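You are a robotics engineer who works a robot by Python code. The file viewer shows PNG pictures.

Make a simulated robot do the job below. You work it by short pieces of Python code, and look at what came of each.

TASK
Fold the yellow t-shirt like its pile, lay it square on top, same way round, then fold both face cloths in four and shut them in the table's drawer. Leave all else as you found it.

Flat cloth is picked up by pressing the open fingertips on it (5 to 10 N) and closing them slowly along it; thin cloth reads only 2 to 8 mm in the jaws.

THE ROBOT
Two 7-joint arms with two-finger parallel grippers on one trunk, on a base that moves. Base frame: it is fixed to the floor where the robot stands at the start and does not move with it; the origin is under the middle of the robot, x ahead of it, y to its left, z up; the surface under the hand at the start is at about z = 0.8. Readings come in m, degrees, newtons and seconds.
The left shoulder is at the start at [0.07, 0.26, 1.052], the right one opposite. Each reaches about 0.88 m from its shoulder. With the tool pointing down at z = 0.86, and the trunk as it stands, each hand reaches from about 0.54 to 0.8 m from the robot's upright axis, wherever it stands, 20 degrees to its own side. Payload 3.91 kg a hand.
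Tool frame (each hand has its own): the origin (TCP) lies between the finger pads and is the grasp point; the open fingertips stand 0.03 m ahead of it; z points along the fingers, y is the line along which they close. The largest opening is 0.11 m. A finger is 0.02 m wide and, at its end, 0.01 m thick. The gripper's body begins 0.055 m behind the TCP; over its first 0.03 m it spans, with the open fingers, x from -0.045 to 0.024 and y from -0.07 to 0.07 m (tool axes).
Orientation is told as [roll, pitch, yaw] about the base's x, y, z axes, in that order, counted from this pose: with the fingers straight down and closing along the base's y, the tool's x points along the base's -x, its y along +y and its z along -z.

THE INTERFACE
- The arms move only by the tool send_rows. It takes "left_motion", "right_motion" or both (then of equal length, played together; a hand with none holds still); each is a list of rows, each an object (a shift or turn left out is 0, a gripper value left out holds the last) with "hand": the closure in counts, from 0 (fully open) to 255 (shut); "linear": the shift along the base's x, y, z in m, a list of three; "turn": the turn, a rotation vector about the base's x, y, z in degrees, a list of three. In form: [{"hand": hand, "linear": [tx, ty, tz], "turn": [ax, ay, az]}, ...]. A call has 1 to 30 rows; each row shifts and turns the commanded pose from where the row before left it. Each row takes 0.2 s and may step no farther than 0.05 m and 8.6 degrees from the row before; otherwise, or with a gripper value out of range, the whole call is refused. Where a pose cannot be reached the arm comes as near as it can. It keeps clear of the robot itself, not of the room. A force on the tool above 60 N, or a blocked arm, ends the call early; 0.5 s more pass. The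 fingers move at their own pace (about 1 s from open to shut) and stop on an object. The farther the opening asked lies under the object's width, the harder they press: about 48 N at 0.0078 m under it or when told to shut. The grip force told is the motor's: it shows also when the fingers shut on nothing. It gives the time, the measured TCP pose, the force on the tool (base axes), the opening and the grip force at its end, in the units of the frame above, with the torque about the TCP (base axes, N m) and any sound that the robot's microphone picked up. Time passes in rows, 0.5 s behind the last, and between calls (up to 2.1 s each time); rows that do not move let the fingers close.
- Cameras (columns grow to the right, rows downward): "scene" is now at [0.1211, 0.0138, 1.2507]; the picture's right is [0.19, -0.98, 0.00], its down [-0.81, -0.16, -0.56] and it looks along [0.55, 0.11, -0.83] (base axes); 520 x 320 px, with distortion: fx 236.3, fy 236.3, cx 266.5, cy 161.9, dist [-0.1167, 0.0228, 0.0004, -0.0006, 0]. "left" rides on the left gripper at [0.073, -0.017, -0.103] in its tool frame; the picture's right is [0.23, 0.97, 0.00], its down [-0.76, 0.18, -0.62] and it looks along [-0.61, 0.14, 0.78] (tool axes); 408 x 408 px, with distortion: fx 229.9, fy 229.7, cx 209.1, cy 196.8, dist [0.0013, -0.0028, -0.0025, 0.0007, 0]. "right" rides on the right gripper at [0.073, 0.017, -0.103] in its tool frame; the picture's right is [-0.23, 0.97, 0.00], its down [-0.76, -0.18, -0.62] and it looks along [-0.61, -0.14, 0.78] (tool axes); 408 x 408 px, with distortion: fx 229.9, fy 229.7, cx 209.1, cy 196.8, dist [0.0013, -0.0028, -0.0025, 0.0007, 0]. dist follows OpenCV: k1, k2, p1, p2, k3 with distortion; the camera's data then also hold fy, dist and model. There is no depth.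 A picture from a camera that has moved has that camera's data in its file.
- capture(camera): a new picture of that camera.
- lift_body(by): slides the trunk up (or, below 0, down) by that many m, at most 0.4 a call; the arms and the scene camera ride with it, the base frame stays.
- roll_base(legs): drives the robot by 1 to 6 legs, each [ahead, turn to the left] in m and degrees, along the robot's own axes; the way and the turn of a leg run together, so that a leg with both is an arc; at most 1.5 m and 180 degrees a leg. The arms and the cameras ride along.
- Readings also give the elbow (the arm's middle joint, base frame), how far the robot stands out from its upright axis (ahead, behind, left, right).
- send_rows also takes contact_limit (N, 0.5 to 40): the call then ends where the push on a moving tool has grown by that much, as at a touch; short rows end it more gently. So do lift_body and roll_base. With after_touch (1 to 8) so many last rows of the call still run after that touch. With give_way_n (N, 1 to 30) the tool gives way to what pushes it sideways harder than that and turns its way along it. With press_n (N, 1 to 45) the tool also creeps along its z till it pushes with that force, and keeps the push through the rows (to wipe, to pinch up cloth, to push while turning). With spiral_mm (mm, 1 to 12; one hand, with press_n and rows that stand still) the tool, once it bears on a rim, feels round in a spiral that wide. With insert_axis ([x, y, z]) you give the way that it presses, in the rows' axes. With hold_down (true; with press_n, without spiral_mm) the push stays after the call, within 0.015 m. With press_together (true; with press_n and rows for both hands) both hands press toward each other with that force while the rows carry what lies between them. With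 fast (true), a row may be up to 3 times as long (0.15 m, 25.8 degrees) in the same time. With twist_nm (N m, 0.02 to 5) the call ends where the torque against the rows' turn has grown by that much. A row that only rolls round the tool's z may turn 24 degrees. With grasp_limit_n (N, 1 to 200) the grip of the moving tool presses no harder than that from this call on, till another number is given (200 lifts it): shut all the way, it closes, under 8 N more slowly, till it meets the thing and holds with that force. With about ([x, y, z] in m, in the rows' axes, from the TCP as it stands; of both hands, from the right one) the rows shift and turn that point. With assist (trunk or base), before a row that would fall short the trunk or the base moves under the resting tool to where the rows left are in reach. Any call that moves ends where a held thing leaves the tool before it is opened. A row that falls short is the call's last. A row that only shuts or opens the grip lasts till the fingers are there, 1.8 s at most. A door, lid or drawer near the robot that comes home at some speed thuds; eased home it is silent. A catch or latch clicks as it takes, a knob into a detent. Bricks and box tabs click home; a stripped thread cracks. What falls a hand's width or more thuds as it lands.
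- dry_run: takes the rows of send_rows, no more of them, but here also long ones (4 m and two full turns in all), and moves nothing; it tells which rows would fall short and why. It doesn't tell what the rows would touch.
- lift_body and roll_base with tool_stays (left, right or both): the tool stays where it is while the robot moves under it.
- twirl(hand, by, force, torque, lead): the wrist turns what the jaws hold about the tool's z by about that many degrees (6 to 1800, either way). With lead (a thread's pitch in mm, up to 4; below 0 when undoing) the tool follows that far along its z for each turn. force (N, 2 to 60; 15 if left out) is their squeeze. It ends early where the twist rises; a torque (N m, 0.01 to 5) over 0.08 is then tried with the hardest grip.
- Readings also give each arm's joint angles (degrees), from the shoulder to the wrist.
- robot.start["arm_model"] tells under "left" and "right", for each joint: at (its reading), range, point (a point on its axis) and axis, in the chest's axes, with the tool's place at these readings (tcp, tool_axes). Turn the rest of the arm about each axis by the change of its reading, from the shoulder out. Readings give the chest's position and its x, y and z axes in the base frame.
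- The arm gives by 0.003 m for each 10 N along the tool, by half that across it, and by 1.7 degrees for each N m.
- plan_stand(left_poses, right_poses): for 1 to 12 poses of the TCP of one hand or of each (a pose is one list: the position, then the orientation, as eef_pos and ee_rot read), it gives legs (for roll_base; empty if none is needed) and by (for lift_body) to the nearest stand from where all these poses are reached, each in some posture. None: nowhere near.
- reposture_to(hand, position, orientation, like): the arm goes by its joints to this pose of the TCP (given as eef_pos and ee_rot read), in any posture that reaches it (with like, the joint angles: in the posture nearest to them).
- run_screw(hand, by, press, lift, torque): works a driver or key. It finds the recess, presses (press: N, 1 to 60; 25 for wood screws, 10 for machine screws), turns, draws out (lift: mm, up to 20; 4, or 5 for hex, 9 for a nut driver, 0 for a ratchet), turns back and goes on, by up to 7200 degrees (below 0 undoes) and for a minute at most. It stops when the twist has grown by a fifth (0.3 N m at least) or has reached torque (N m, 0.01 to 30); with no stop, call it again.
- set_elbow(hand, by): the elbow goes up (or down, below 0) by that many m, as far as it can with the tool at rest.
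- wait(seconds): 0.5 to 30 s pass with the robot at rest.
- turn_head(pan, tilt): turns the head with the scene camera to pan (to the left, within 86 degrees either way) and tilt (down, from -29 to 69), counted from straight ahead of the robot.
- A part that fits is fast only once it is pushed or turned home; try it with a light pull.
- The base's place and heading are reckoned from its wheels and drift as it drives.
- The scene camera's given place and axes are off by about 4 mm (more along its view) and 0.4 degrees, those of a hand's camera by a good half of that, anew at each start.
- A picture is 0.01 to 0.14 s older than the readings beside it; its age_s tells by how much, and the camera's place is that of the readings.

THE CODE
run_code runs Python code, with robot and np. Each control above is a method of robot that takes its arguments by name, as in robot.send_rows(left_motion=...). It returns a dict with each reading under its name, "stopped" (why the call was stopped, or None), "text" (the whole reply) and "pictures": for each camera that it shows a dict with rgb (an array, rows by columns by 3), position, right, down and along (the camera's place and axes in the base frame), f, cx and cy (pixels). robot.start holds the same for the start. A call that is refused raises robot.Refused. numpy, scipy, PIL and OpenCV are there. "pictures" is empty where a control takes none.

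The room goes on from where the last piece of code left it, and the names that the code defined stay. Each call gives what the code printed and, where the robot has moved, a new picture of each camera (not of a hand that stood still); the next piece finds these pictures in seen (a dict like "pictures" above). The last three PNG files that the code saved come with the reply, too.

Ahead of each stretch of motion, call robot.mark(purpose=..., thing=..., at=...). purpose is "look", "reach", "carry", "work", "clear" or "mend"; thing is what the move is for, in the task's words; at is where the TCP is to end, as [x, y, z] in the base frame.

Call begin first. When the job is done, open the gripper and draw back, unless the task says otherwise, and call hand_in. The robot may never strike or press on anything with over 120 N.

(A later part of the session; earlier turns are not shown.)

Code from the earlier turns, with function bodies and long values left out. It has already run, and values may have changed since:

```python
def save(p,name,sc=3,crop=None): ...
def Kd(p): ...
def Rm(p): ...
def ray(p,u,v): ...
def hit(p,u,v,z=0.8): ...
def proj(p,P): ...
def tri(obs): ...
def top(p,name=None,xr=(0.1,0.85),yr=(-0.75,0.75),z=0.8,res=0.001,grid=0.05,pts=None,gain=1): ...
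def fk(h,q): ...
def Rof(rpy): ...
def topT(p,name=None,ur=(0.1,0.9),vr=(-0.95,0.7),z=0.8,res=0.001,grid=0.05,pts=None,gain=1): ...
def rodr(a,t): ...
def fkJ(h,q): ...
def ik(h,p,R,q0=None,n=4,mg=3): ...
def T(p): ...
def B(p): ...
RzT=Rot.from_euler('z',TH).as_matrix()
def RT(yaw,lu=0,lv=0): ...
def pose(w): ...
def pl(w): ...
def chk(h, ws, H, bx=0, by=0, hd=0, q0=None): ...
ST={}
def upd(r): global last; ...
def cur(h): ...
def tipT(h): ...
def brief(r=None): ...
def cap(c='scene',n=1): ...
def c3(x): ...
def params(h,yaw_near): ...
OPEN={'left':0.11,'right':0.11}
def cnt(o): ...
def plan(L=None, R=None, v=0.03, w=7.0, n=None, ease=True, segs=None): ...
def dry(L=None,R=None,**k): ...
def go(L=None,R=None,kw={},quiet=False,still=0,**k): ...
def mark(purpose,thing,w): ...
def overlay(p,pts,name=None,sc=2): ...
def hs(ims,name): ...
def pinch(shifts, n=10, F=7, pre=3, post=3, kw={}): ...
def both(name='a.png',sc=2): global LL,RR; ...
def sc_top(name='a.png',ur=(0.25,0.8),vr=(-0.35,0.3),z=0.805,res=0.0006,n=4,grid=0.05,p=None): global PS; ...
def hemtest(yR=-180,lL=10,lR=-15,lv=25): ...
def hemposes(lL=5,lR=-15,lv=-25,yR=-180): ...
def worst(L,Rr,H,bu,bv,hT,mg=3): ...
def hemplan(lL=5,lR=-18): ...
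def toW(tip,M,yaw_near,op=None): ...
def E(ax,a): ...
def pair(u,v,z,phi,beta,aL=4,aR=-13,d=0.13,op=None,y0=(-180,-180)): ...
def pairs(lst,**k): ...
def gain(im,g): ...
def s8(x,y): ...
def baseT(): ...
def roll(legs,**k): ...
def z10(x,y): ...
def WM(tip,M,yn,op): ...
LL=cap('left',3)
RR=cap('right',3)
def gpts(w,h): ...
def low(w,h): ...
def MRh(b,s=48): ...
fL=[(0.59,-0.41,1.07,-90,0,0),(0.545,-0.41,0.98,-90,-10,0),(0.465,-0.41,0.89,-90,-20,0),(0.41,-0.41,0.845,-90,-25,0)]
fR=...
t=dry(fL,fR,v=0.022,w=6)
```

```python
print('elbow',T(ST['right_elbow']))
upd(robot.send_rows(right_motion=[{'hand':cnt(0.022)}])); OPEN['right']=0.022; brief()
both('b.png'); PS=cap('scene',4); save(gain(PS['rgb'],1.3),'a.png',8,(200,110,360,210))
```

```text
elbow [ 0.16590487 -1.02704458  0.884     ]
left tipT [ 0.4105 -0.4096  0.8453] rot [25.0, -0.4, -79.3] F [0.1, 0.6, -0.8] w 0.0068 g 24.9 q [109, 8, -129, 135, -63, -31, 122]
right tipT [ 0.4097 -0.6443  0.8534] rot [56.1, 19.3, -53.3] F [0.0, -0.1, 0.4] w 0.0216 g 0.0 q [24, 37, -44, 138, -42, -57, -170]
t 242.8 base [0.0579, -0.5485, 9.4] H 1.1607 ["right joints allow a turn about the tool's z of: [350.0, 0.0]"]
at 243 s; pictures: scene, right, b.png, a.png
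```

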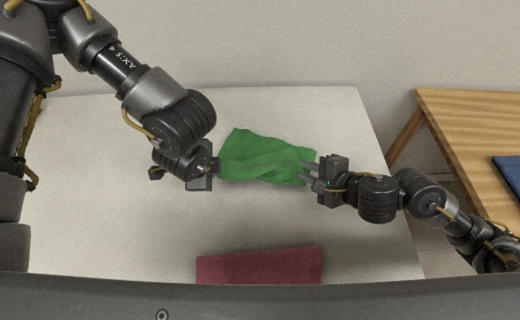

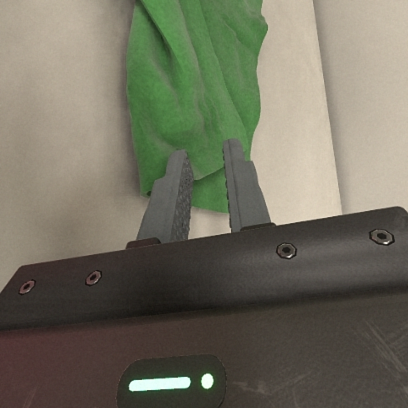

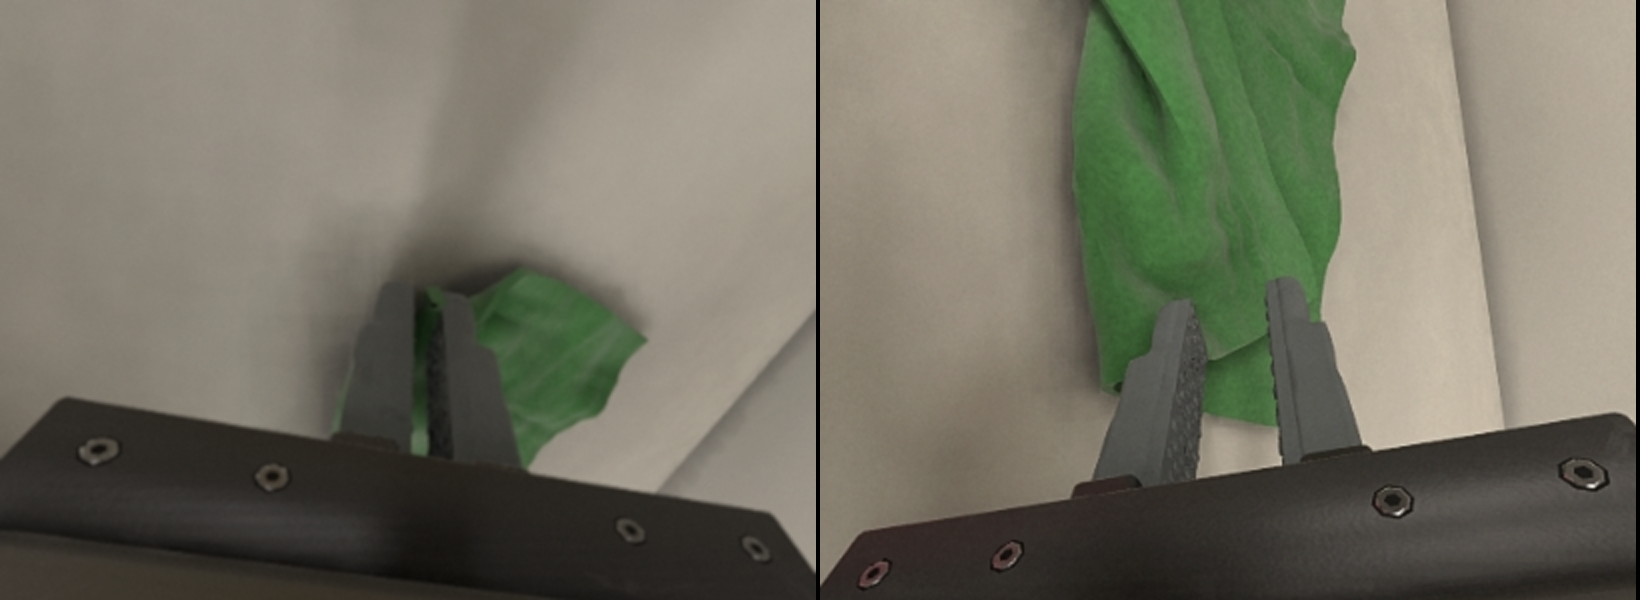

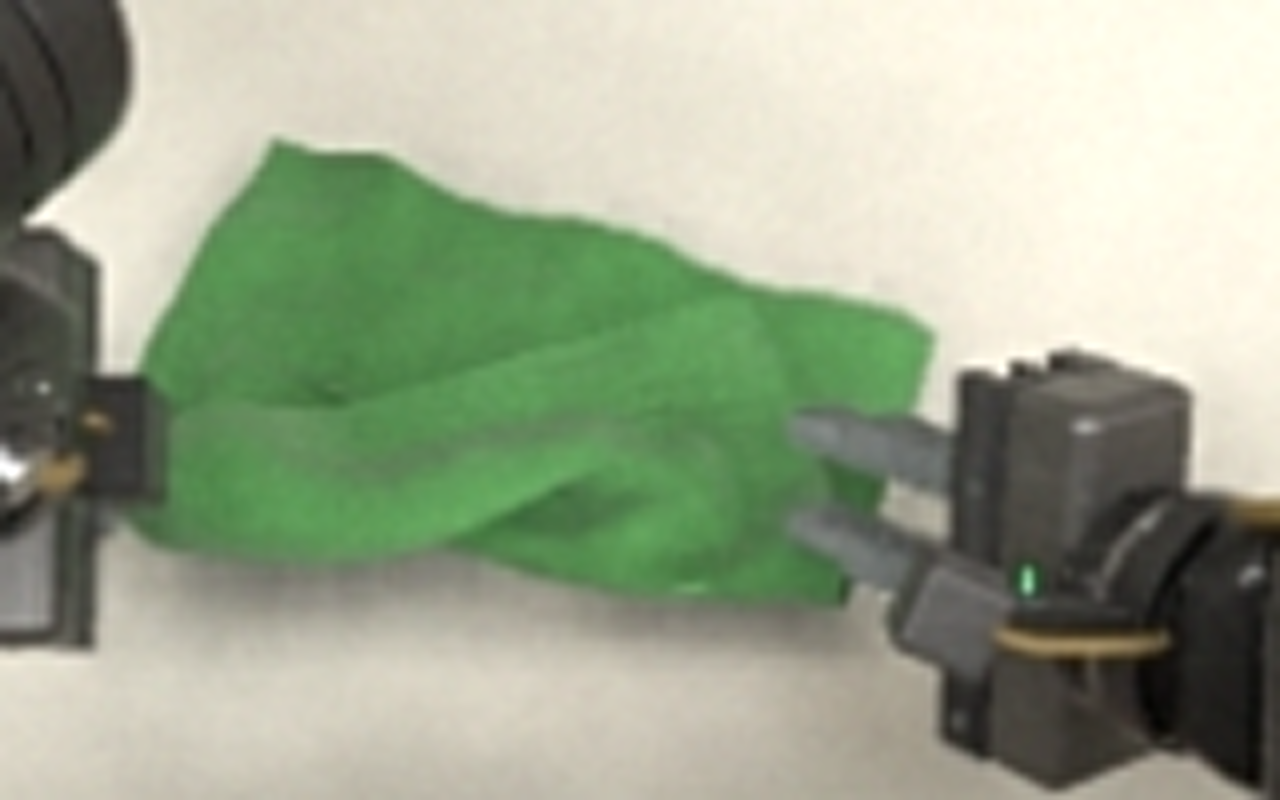

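```python
mark("mend","green face cloth",(0.42,-0.66,0.93,-90))
upd(robot.set_elbow(hand='right',by=0.3)); brief(); print('elbow',T(ST['right_elbow']))
sc_top(ur=(0.3,0.7),vr=(-0.8,-0.3),z=0.805,res=0.0006,grid=0.025);
```

```text
left tipT [ 0.4105 -0.4097  0.845 ] rot [25.0, -0.4, -79.3] F [0.3, 0.9, -0.6] w 0.0068 g 24.3 q [109, 8, -129, 135, -63, -31, 122]
right tipT [ 0.4098 -0.6442  0.8535] rot [56.2, 19.3, -53.3] F [0.1, -0.1, 0.4] w 0.0216 g 0.1 q [25, 38, -46, 138, -39, -57, -172]
t 244.0 base [0.0579, -0.5485, 9.4] H 1.1622 ['right hand out of reach, approached as far as the arm can: row 1']
elbow [ 0.16811787 -1.03152818  0.89      ]
at 244 s; pictures: scene, a.png
```

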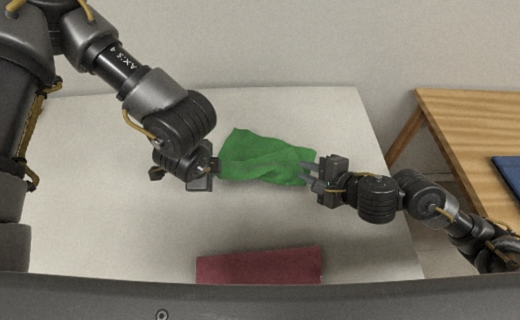

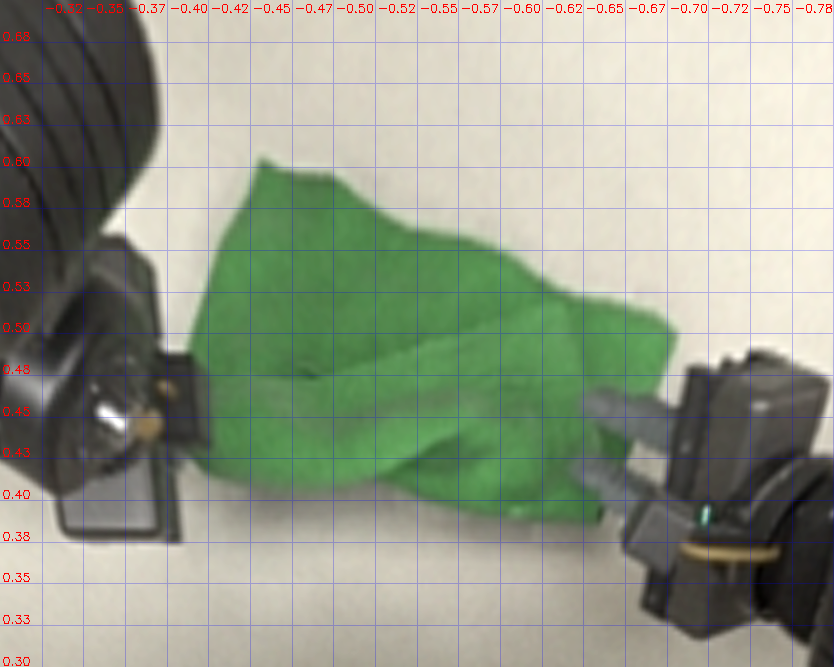

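```python
print(params('right',-90))
aL=[(0.405,-0.405,0.838,-90,-25,0,0.03),(0.42,-0.39,0.91,-95,-15,0,0.03)]
aR=[(0.405,-0.655,0.895,None,-45,-28,0.024),(0.43,-0.67,0.95,-110,-12,-8,0.03)]
t=dry(aL,aR,w=6)
if 'every' in t: go(aL,aR,w=6)
print('elbow',T(ST['right_elbow']))
sc_top(ur=(0.3,0.7),vr=(-0.8,-0.3),z=0.805,res=0.0006,grid=0.025);
```

```text
[  0.4097916   -0.64415292   0.85354903 -74.27535557 -45.6008317
 -36.3717483 ]
13 rows: right hand would fall short: row 3, 4, 5 (row 3: joint 4 at its end (1 is at the shoulder); short by 0.009 m and 2.0 degrees; another posture of the arm reaches the last pose; with assist the robot looks for a place from which the rows are in reach)
elbow [ 0.16811787 -1.03152818  0.89      ]
at 244 s; pictures: scene, a.png
```

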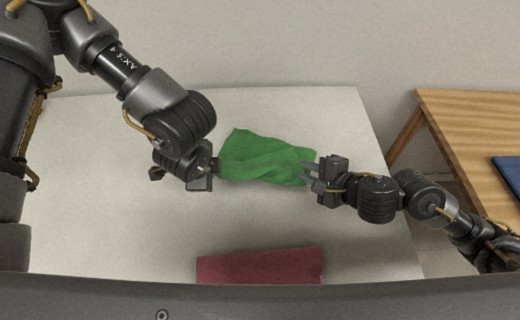

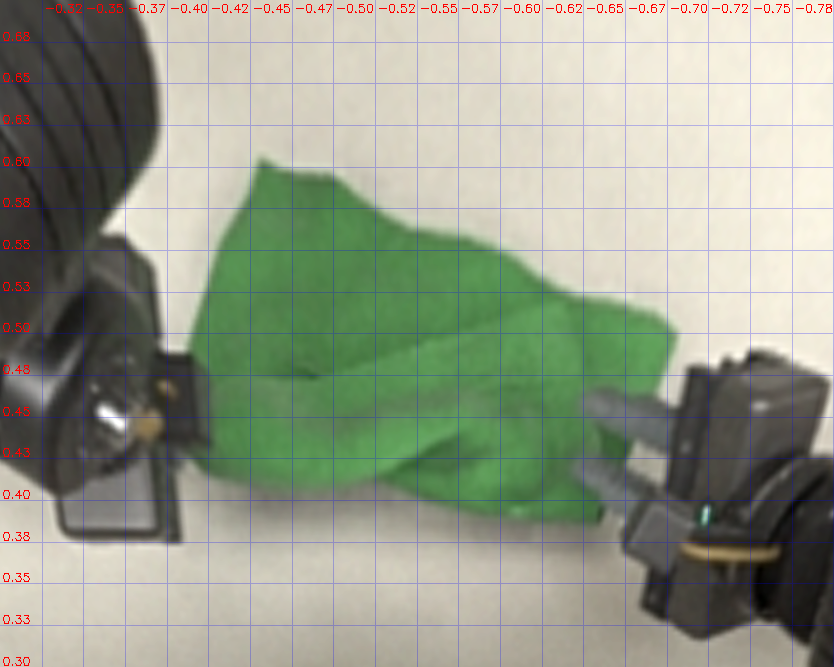

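```python
aR=[(0.43,-0.648,0.89,-82,-38,-29,0.024),(0.47,-0.67,0.94,-110,-8,-6,0.03)]
t=dry(aL,aR,w=6)
if 'every' in t: go(aL,aR,w=6)
print('elbow',T(ST['right_elbow']))
sc_top(ur=(0.3,0.7),vr=(-0.8,-0.3),z=0.805,res=0.0006,grid=0.025);
```

```text
13 rows: every row is in reach
left tipT [ 0.4198 -0.3894  0.9097] rot [15.0, 1.3, -84.3] F [0.1, 0.5, -0.5] w 0.0288 g 0.1 q [119, 19, -123, 131, -59, -7, 102]
right tipT [ 0.4698 -0.6703  0.9389] rot [5.6, 8.4, -98.7] F [0.0, 0.2, 0.3] w 0.0306 g 0.1 q [109, 20, -105, 110, -69, 6, -71]
t 247.7 base [0.0579, -0.5485, 9.4] H 1.1616 ["left joints allow a turn about the tool's z of: [270.0, -70.0]", "right joints allow a turn about the tool's z of: [240.0, -100.0]"]
elbow [ 0.36625265 -0.92414284  1.277     ]
at 248 s; pictures: scene, right, left, a.png
```

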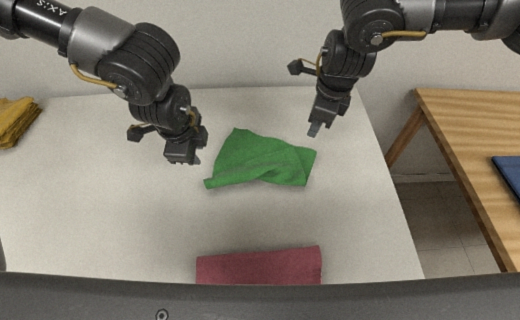

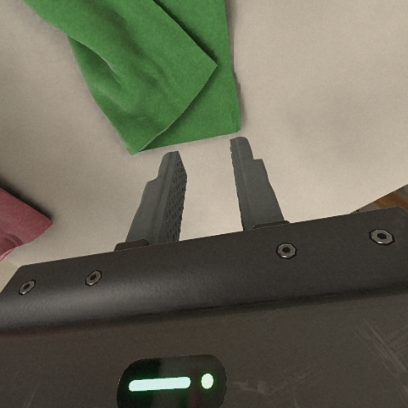

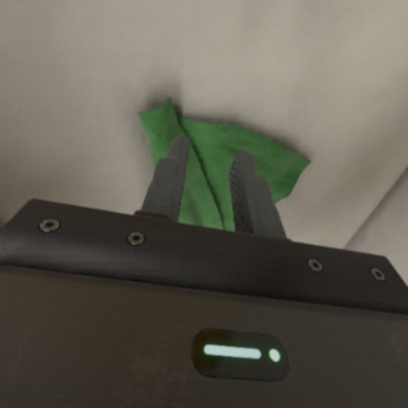

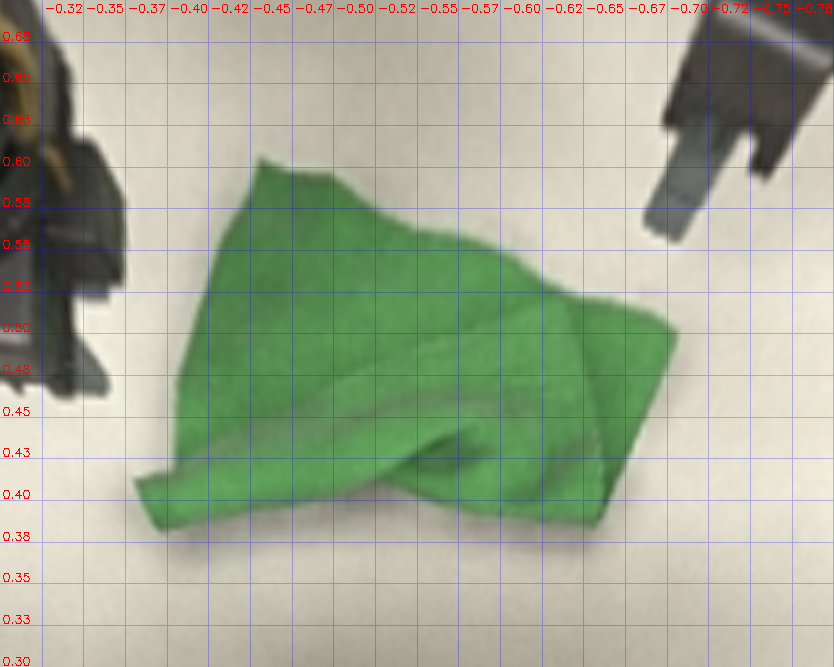

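```python
aL=[(0.576,-0.462,0.835,-110,0,0,0.032)]; aR=[(0.483,-0.68,0.835,-112,0,0,0.032)]
mark("reach","green face cloth",aL[-1])
t=dry(aL,aR)
if 'every' in t: go(aL,aR)
both('b.png')
hs([topT(LL,None,(0.48,0.66),(-0.56,-0.38),0.805,0.0003,0.01,gain=1.5),topT(RR,None,(0.40,0.58),(-0.76,-0.58),0.805,0.0003,0.01)],'c.png')
```

```text
9 rows: every row is in reach
left tipT [ 0.5766 -0.4623  0.8353] rot [0.1, 0.1, -99.6] F [-0.1, 0.7, -0.3] w 0.0319 g 0.0 q [102, 2, -126, 69, -59, 23, 50]
right tipT [ 0.4827 -0.68    0.8353] rot [0.1, -0.1, -101.6] F [0.1, 0.1, 0.5] w 0.0306 g 0.2 q [100, 13, -113, 95, -68, 7, -78]
t 250.0 base [0.0579, -0.5485, 9.4] H 1.1612 ["left joints allow a turn about the tool's z of: [230.0, -130.0]", "right joints allow a turn about the tool's z of: [250.0, -100.0]"]
at 250 s; pictures: scene, right, left, b.png, c.png
```

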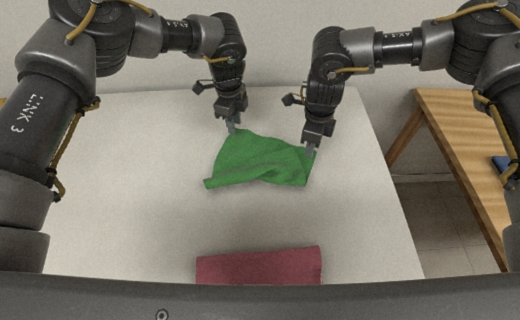

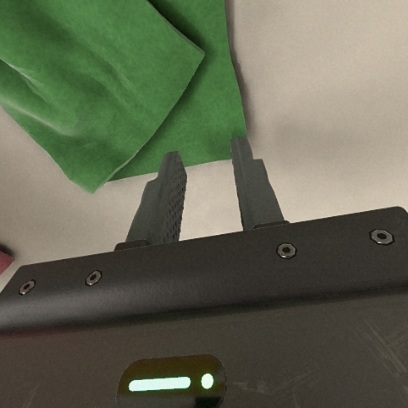

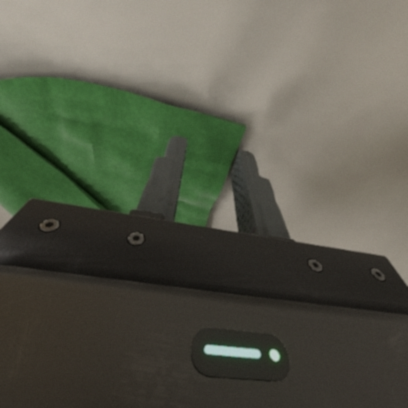

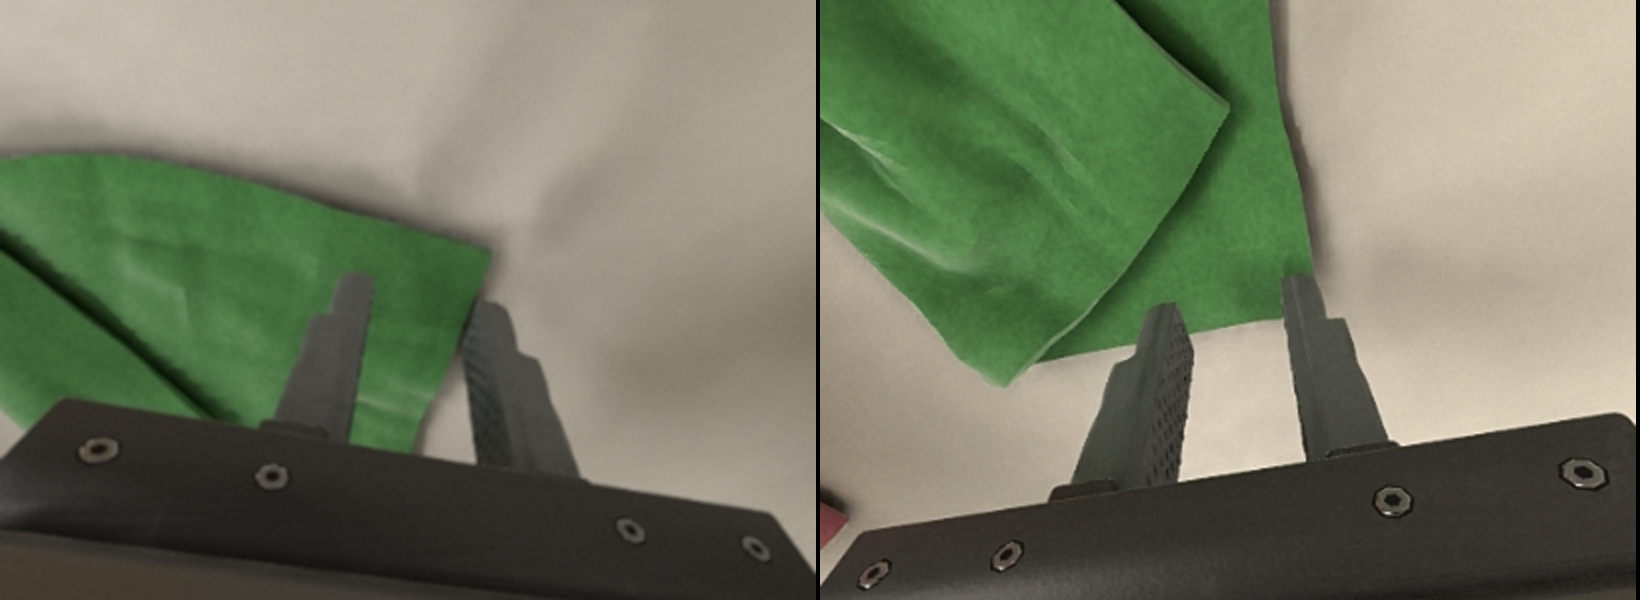

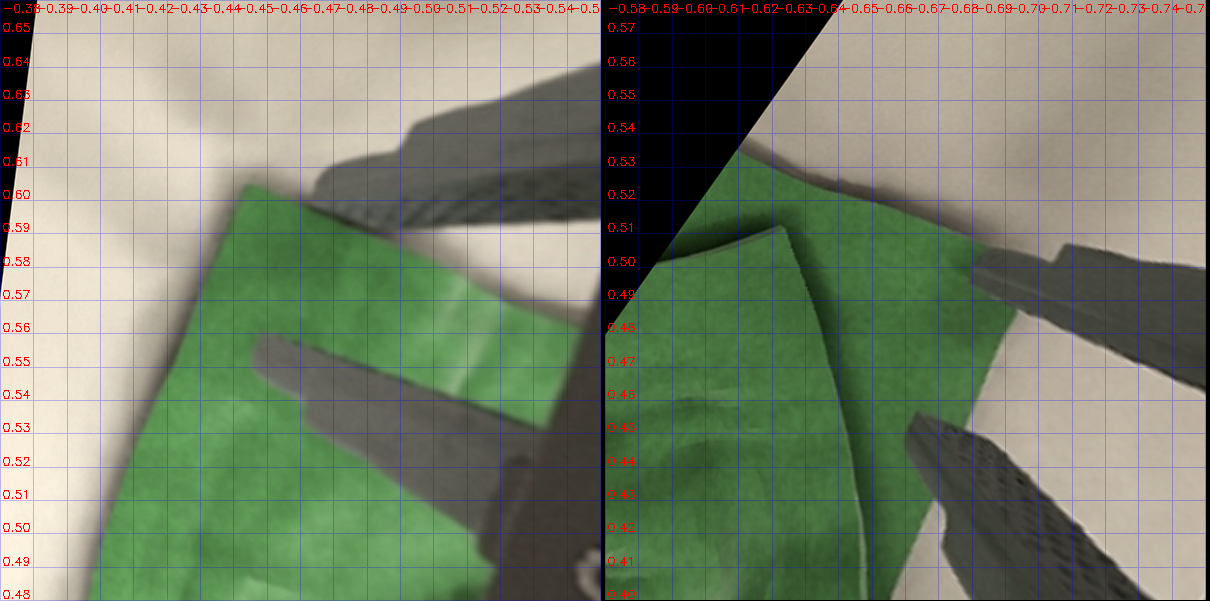

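```python
mark("work","green face cloth",(0.565,-0.455,0.803,-110))
go([(0.575,-0.459,0.8055)],[(0.481,-0.683,0.8055)],n=5,quiet=True)
pinch({'left':(-0.010,0.004),'right':(-0.010,0.004)},n=8,pre=4)
both('b.png')
```

```text
left tipT [ 0.5652 -0.4554  0.8039] rot [0.2, -0.1, -99.5] F [0.7, -0.6, 6.5] w 0.0037 g 47.9 q [98, 4, -126, 71, -58, 19, 51]
right tipT [ 0.4714 -0.6791  0.8038] rot [0.1, 0.2, -101.6] F [1.9, 0.2, 6.6] w 0.0037 g 48.3 q [96, 13, -114, 96, -66, 3, -77]
t 254.8 base [0.0579, -0.5485, 9.4] H 1.1612 ["left joints allow a turn about the tool's z of: [230.0, -130.0]", "right joints allow a turn about the tool's z of: [250.0, -100.0]"]
at 255 s; pictures: scene, right, left, b.png
```

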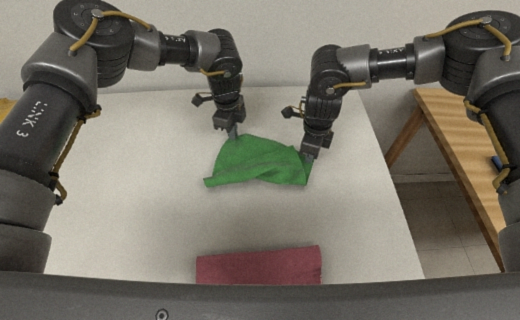

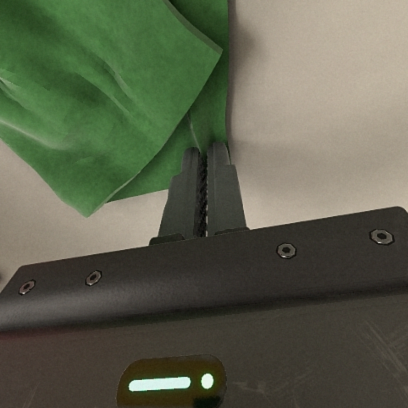

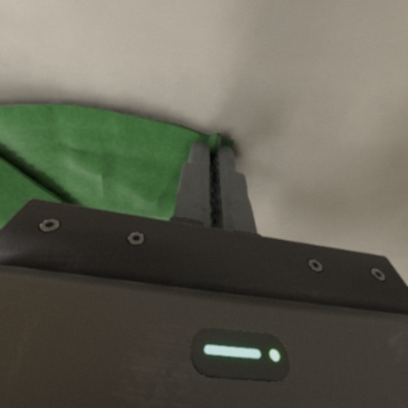

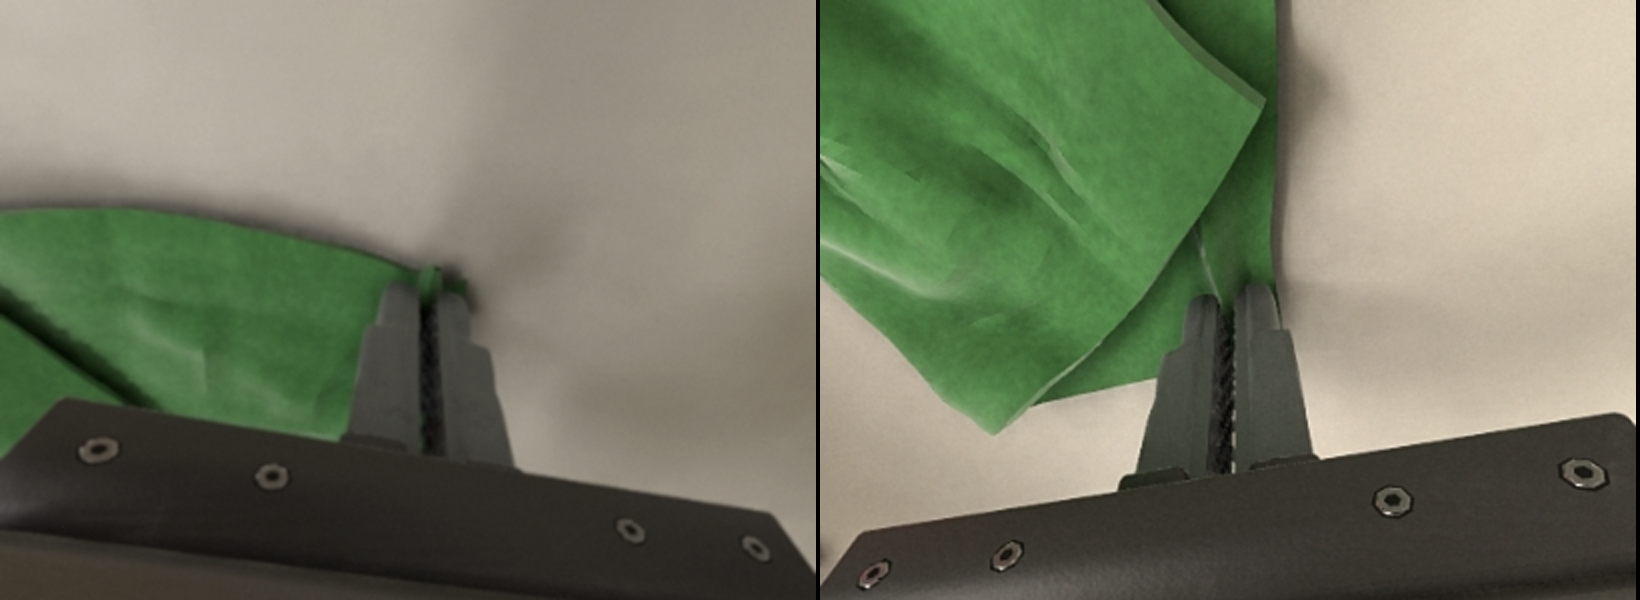

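```python
d=0.2445
def two(u,z,vc=-0.545,phi=0,lean=0,op=None,dd=None):
    e=np.array([-np.sin(np.radians(phi)),np.cos(np.radians(phi))])*(dd or d)/2
    return (u+e[0],vc+e[1],z,-90+phi,lean,0,op),(u-e[0],vc-e[1],z,-90+phi,lean,0,op)
def twos(l): o=[two(*x) for x in l]; return [a for a,b in o],[b for a,b in o]
fL,fR=twos([(0.53,0.89,-0.565,-19),(0.55,1.02,-0.555,-8),(0.57,1.11,-0.545,0)])
t=dry(fL,fR,v=0.028)
mark("carry","green face cloth",fL[-1])
if 'every' in t:
    go(fL,fR,v=0.028)
    roll([[-0.13,0]])
    both('b.png'); PS=cap('scene',4); save(gain(PS['rgb'],1.3),'a.png',5,(140,0,400,220))
```

```text
14 rows: every row is in reach
left tipT [ 0.5697 -0.4226  1.1064] rot [-0.1, 0.1, -79.4] F [0.2, -0.2, -0.4] w 0.0037 g 48.3 q [130, 1, -131, 65, -73, 52, 56]
right tipT [ 0.5701 -0.6678  1.1076] rot [0.2, -0.5, -79.4] F [0.0, 0.8, 0.2] w 0.0035 g 47.7 q [129, -4, -134, 58, -73, 56, -125]
t 258.3 base [0.0579, -0.5485, 9.4] H 1.1613 ["left joints allow a turn about the tool's z of: [240.0, -120.0]", "right joints allow a turn about the tool's z of: [300.0, -60.0]"]
left tipT [ 0.4435 -0.419   1.1038] rot [-0.4, 0.1, -79.5] F [0.6, -0.5, -0.4] w 0.0037 g 48.1 q [130, 1, -131, 64, -73, 52, 56]
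right tipT [ 0.4437 -0.6643  1.1051] rot [-0.1, -0.5, -79.5] F [0.5, 1.3, -0.3] w 0.0035 g 48.0 q [129, -4, -134, 58, -73, 56, -125]
t 259.7 base [-0.0634, -0.5648, 9.3] H 1.1612 []
baseT [-0.166 -0.543 -1.3  ]
at 261 s; pictures: scene, right, left, b.png, a.png
```

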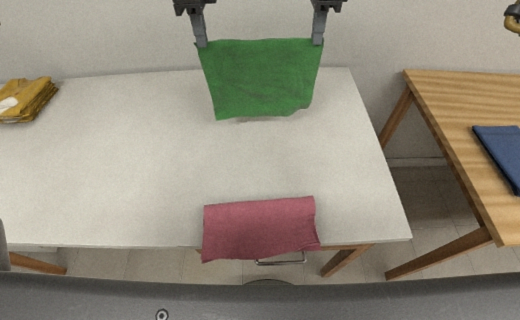

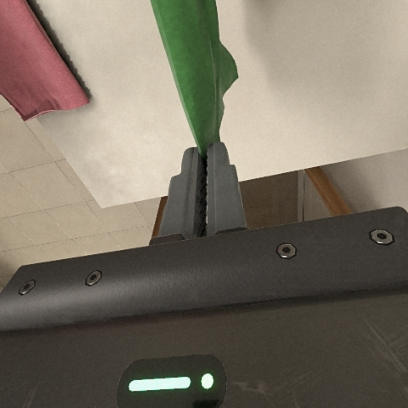

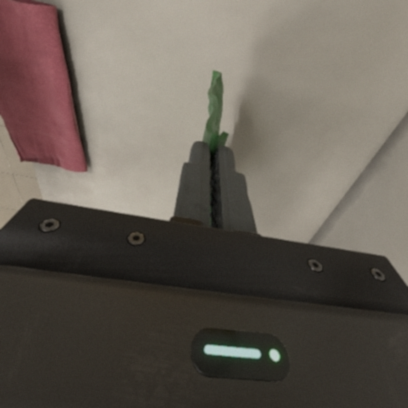

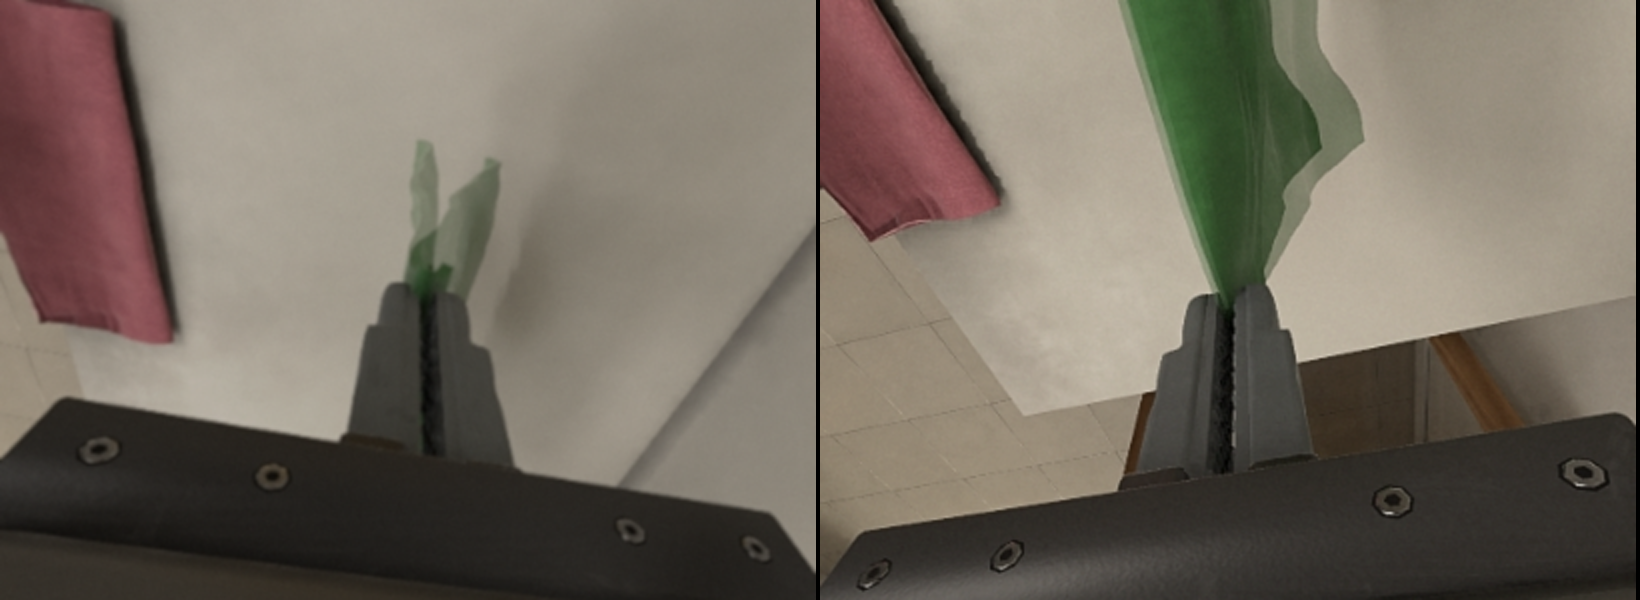

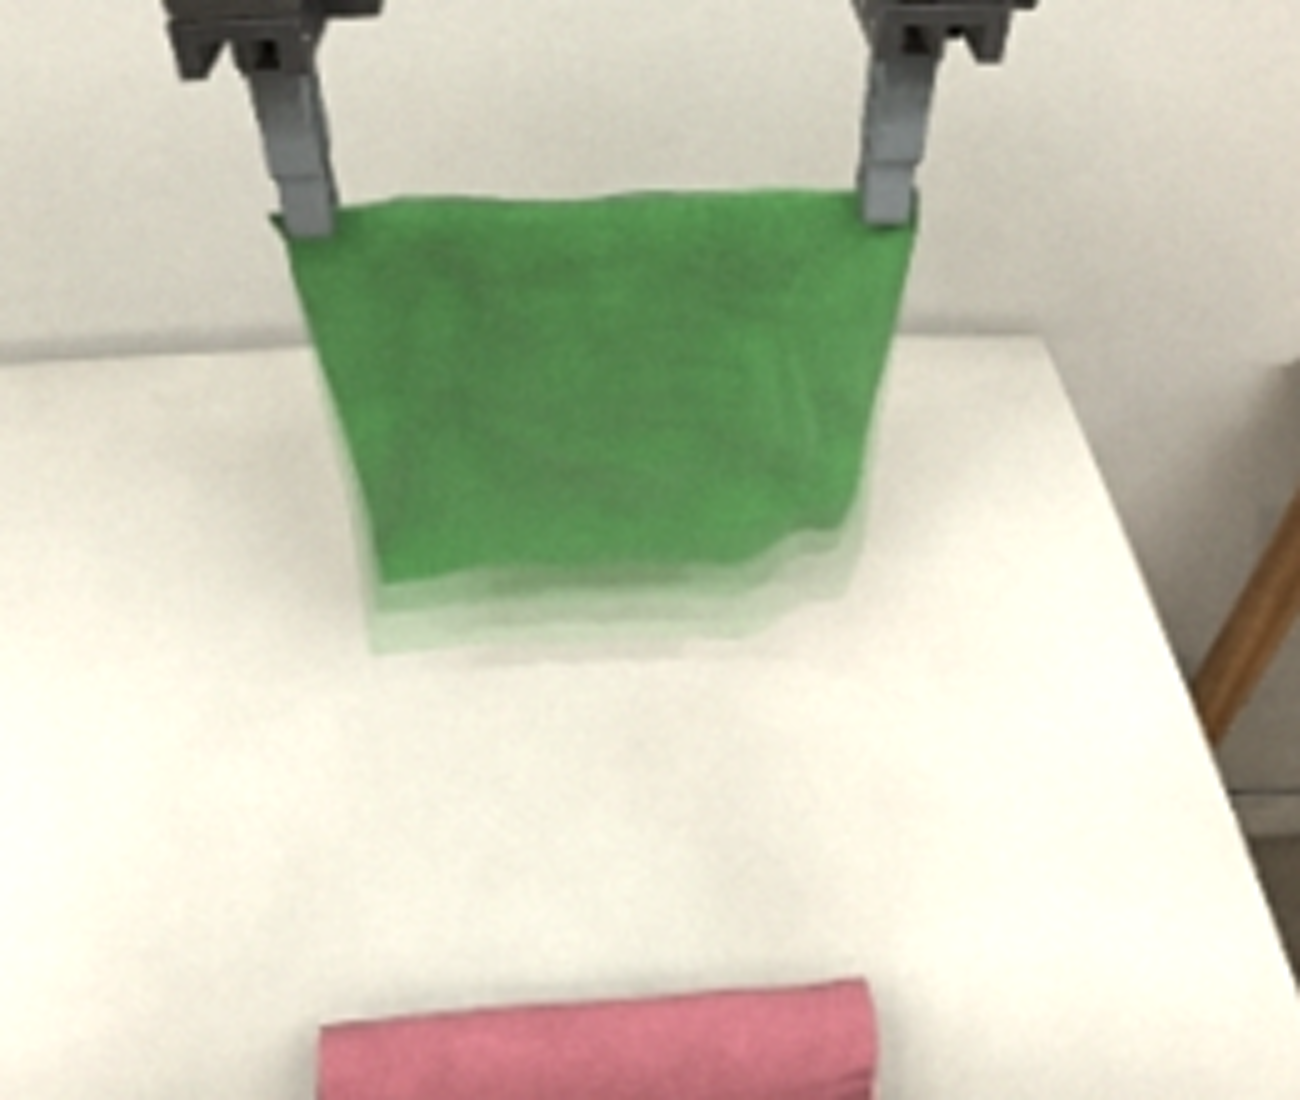

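```python
import inspect
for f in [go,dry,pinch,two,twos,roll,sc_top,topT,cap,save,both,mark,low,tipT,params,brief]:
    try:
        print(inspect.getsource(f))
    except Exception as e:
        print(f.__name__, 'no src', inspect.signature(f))
brief()
p=cap('scene',1); save(p,'s',2)
```

```text
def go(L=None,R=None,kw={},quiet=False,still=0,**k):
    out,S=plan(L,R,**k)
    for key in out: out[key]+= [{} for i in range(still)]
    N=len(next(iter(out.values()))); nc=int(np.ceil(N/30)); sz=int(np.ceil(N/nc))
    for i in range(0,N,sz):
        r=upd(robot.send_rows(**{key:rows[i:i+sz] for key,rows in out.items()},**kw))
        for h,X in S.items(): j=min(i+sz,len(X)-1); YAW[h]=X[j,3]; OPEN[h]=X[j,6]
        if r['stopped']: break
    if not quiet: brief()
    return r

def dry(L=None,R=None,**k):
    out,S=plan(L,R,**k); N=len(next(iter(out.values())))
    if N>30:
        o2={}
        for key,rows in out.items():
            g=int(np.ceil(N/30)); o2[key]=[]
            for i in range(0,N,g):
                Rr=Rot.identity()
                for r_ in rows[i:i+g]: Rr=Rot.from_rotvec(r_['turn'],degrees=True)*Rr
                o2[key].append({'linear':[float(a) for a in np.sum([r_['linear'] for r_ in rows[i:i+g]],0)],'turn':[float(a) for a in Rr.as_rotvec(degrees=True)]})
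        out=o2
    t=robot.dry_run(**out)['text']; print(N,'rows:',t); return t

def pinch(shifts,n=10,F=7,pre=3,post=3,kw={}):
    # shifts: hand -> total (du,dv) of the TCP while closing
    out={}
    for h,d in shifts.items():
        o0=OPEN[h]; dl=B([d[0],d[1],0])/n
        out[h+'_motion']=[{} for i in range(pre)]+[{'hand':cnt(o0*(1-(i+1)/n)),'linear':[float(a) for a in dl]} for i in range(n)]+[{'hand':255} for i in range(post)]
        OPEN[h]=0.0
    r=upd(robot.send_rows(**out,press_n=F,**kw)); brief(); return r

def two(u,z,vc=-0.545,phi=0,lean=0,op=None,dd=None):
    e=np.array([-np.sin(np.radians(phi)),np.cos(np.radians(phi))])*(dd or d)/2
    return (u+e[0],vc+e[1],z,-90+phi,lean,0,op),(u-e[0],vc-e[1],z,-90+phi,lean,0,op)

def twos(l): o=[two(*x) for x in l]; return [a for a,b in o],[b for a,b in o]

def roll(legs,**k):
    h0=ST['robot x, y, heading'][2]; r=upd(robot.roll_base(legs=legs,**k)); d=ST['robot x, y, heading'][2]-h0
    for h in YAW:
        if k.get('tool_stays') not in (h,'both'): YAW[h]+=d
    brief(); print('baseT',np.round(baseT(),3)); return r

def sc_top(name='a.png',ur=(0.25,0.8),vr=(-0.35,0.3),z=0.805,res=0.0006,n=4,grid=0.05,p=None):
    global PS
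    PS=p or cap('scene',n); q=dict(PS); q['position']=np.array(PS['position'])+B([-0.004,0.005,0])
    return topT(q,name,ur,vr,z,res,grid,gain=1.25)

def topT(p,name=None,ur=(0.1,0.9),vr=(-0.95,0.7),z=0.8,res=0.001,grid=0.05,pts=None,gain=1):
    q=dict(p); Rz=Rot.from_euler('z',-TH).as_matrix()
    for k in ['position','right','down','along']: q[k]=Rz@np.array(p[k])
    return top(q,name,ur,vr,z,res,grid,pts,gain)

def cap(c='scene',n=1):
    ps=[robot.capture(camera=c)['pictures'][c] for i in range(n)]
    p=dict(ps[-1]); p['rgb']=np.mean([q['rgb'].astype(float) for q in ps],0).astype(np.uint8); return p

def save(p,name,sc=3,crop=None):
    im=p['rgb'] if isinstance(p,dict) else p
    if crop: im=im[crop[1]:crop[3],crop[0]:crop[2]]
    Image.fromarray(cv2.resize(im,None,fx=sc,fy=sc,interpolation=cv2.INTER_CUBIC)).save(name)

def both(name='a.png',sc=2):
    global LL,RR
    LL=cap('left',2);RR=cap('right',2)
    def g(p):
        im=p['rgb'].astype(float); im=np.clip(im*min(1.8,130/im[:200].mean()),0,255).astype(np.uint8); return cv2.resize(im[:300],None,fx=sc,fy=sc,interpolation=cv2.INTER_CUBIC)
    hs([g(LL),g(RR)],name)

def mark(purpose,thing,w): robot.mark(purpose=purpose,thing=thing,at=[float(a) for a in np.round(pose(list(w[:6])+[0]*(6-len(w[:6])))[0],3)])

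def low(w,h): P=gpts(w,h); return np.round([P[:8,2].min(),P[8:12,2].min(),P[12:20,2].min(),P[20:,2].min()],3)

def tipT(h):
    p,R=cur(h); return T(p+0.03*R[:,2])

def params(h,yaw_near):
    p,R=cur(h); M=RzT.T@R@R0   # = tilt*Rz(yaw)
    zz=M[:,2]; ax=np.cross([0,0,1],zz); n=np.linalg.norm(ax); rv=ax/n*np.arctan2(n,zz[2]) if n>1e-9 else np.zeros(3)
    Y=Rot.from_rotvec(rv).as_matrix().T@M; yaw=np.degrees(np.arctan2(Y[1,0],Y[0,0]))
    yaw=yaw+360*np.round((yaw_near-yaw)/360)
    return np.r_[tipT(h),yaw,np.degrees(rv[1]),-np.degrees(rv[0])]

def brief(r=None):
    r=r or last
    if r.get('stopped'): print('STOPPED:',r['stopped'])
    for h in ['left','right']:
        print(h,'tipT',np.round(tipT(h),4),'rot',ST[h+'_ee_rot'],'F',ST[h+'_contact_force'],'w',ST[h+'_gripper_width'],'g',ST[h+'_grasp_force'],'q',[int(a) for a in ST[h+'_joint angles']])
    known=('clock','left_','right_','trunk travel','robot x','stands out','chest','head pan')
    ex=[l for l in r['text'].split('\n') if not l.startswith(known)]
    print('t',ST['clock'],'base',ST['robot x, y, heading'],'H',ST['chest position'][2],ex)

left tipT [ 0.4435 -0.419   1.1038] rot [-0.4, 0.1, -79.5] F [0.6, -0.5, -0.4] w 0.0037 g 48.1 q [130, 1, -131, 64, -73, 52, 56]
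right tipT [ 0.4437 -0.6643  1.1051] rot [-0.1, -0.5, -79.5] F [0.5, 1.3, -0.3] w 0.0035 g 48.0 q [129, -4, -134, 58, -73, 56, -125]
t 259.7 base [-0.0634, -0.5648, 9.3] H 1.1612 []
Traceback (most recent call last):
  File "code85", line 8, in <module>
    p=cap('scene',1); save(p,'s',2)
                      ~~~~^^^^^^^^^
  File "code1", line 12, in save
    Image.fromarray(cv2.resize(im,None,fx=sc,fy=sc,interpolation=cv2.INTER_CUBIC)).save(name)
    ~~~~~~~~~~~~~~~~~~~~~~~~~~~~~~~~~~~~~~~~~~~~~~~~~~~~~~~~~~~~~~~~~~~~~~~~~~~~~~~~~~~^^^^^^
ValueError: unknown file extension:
at 263 s; pictures: none, as the robot has not moved
```

```python
p=cap('scene',2); save(p,'s.png',2.5)
both('b.png')
print(d)
```

```text
0.2445
at 264 s; pictures: s.png, b.png
```

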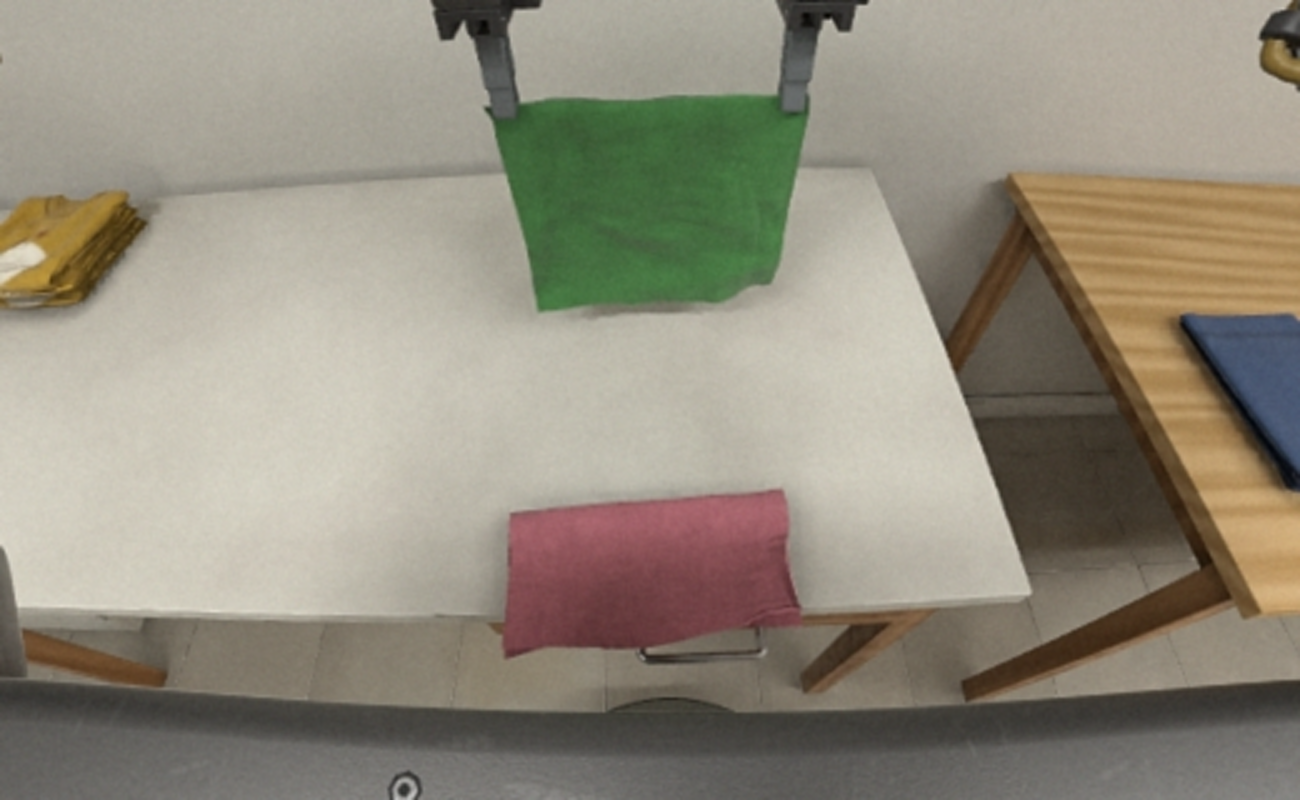

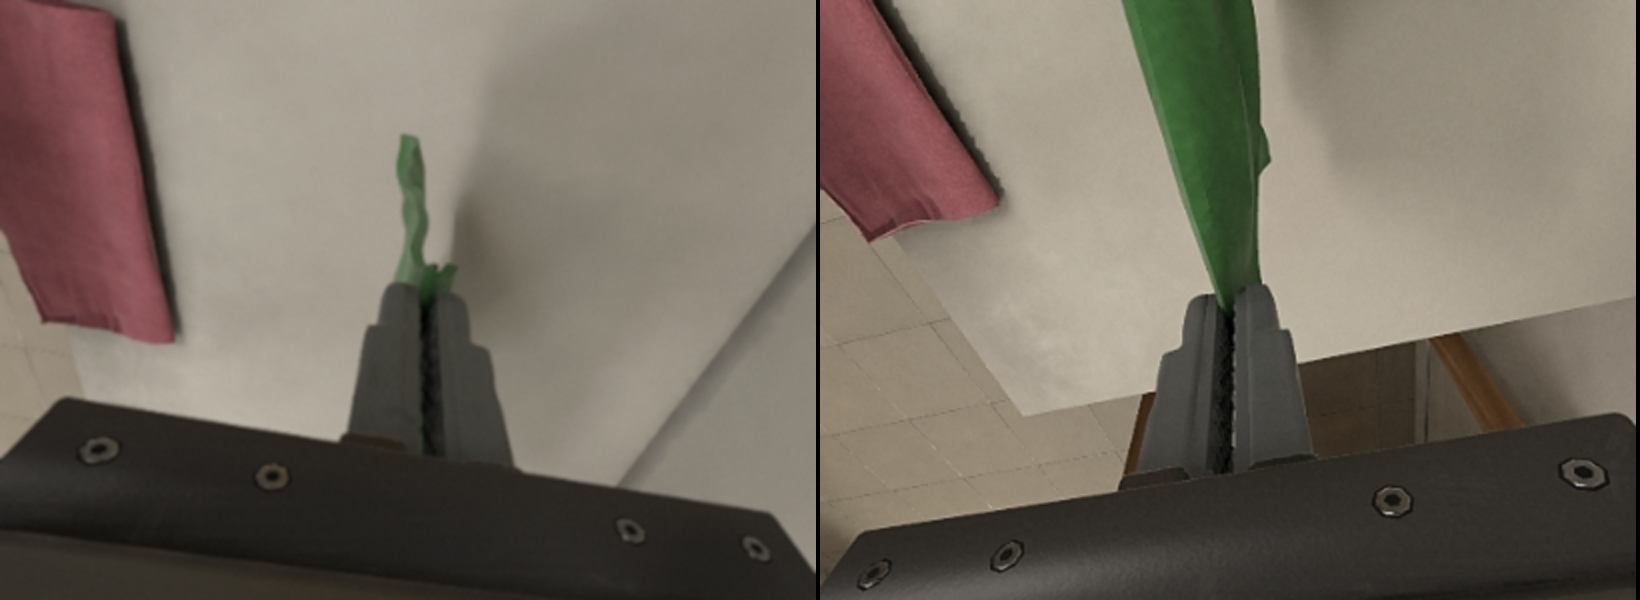

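```python
def hitu(p,x,y,u):
    r=T(ray(p,x,y)); c=T(np.array(p['position'])); return c+r*(u-c[0])/r[0]
for x,y in [(538,310),(650,303),(715,302),(773,282),(487,108),(808,98),(650,98)]:
    print((x,y),np.round(hitu(p,x/2.5-.3,y/2.5-.3,0.4437),3))
Lw,Rw=twos([(0.445,1.06,-0.5415),(0.43,1.03,-0.5415),(0.38,0.99,-0.5415),(0.32,0.945,-0.5415),(0.29,0.915,-0.5415)])
dry(Lw,Rw)
print(ST['left_elbow'] if 'left_elbow' in ST else [k for k in ST])
```

```text
(538, 310) [ 0.444 -0.409  0.858]
(650, 303) [ 0.444 -0.542  0.865]
(715, 302) [ 0.444 -0.618  0.865]
(773, 282) [ 0.444 -0.682  0.896]
(487, 108) [ 0.444 -0.407  1.108]
(808, 98) [ 0.444 -0.683  1.112]
(650, 98) [ 0.444 -0.547  1.112]
11 rows: every row is in reach
[0.261, -0.262, 1.389]
at 264 s; pictures: scene
```

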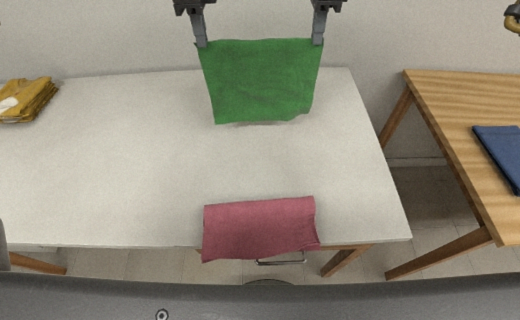

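```python
vc=-0.5415
Lw,Rw=twos([(0.447,1.068,vc),(0.428,1.04,vc),(0.38,1.003,vc),(0.325,0.958,vc),(0.285,0.922,vc)])
mark('work','green face cloth',Rw[-1])
r=go(Lw,Rw,v=0.018)
both('b.png'); sc_top('a.png',(0.0,0.6),(-0.85,-0.25),0.803,0.0006)
```

```text
left tipT [ 0.2816 -0.4191  0.9234] rot [0.3, 0.1, -79.2] F [0.1, -0.2, -0.2] w 0.0037 g 47.9 q [116, 18, -115, 119, -63, 13, 100]
right tipT [ 0.2818 -0.6635  0.924 ] rot [0.2, 0.0, -79.2] F [0.2, 0.7, 0.2] w 0.0035 g 47.9 q [114, 14, -113, 115, -64, 14, -82]
t 268.1 base [-0.0637, -0.5648, 9.4] H 1.1616 ["left joints allow a turn about the tool's z of: [270.0, -70.0]", "right joints allow a turn about the tool's z of: [250.0, -90.0]"]
at 268 s; pictures: scene, right, left, b.png, a.png
```

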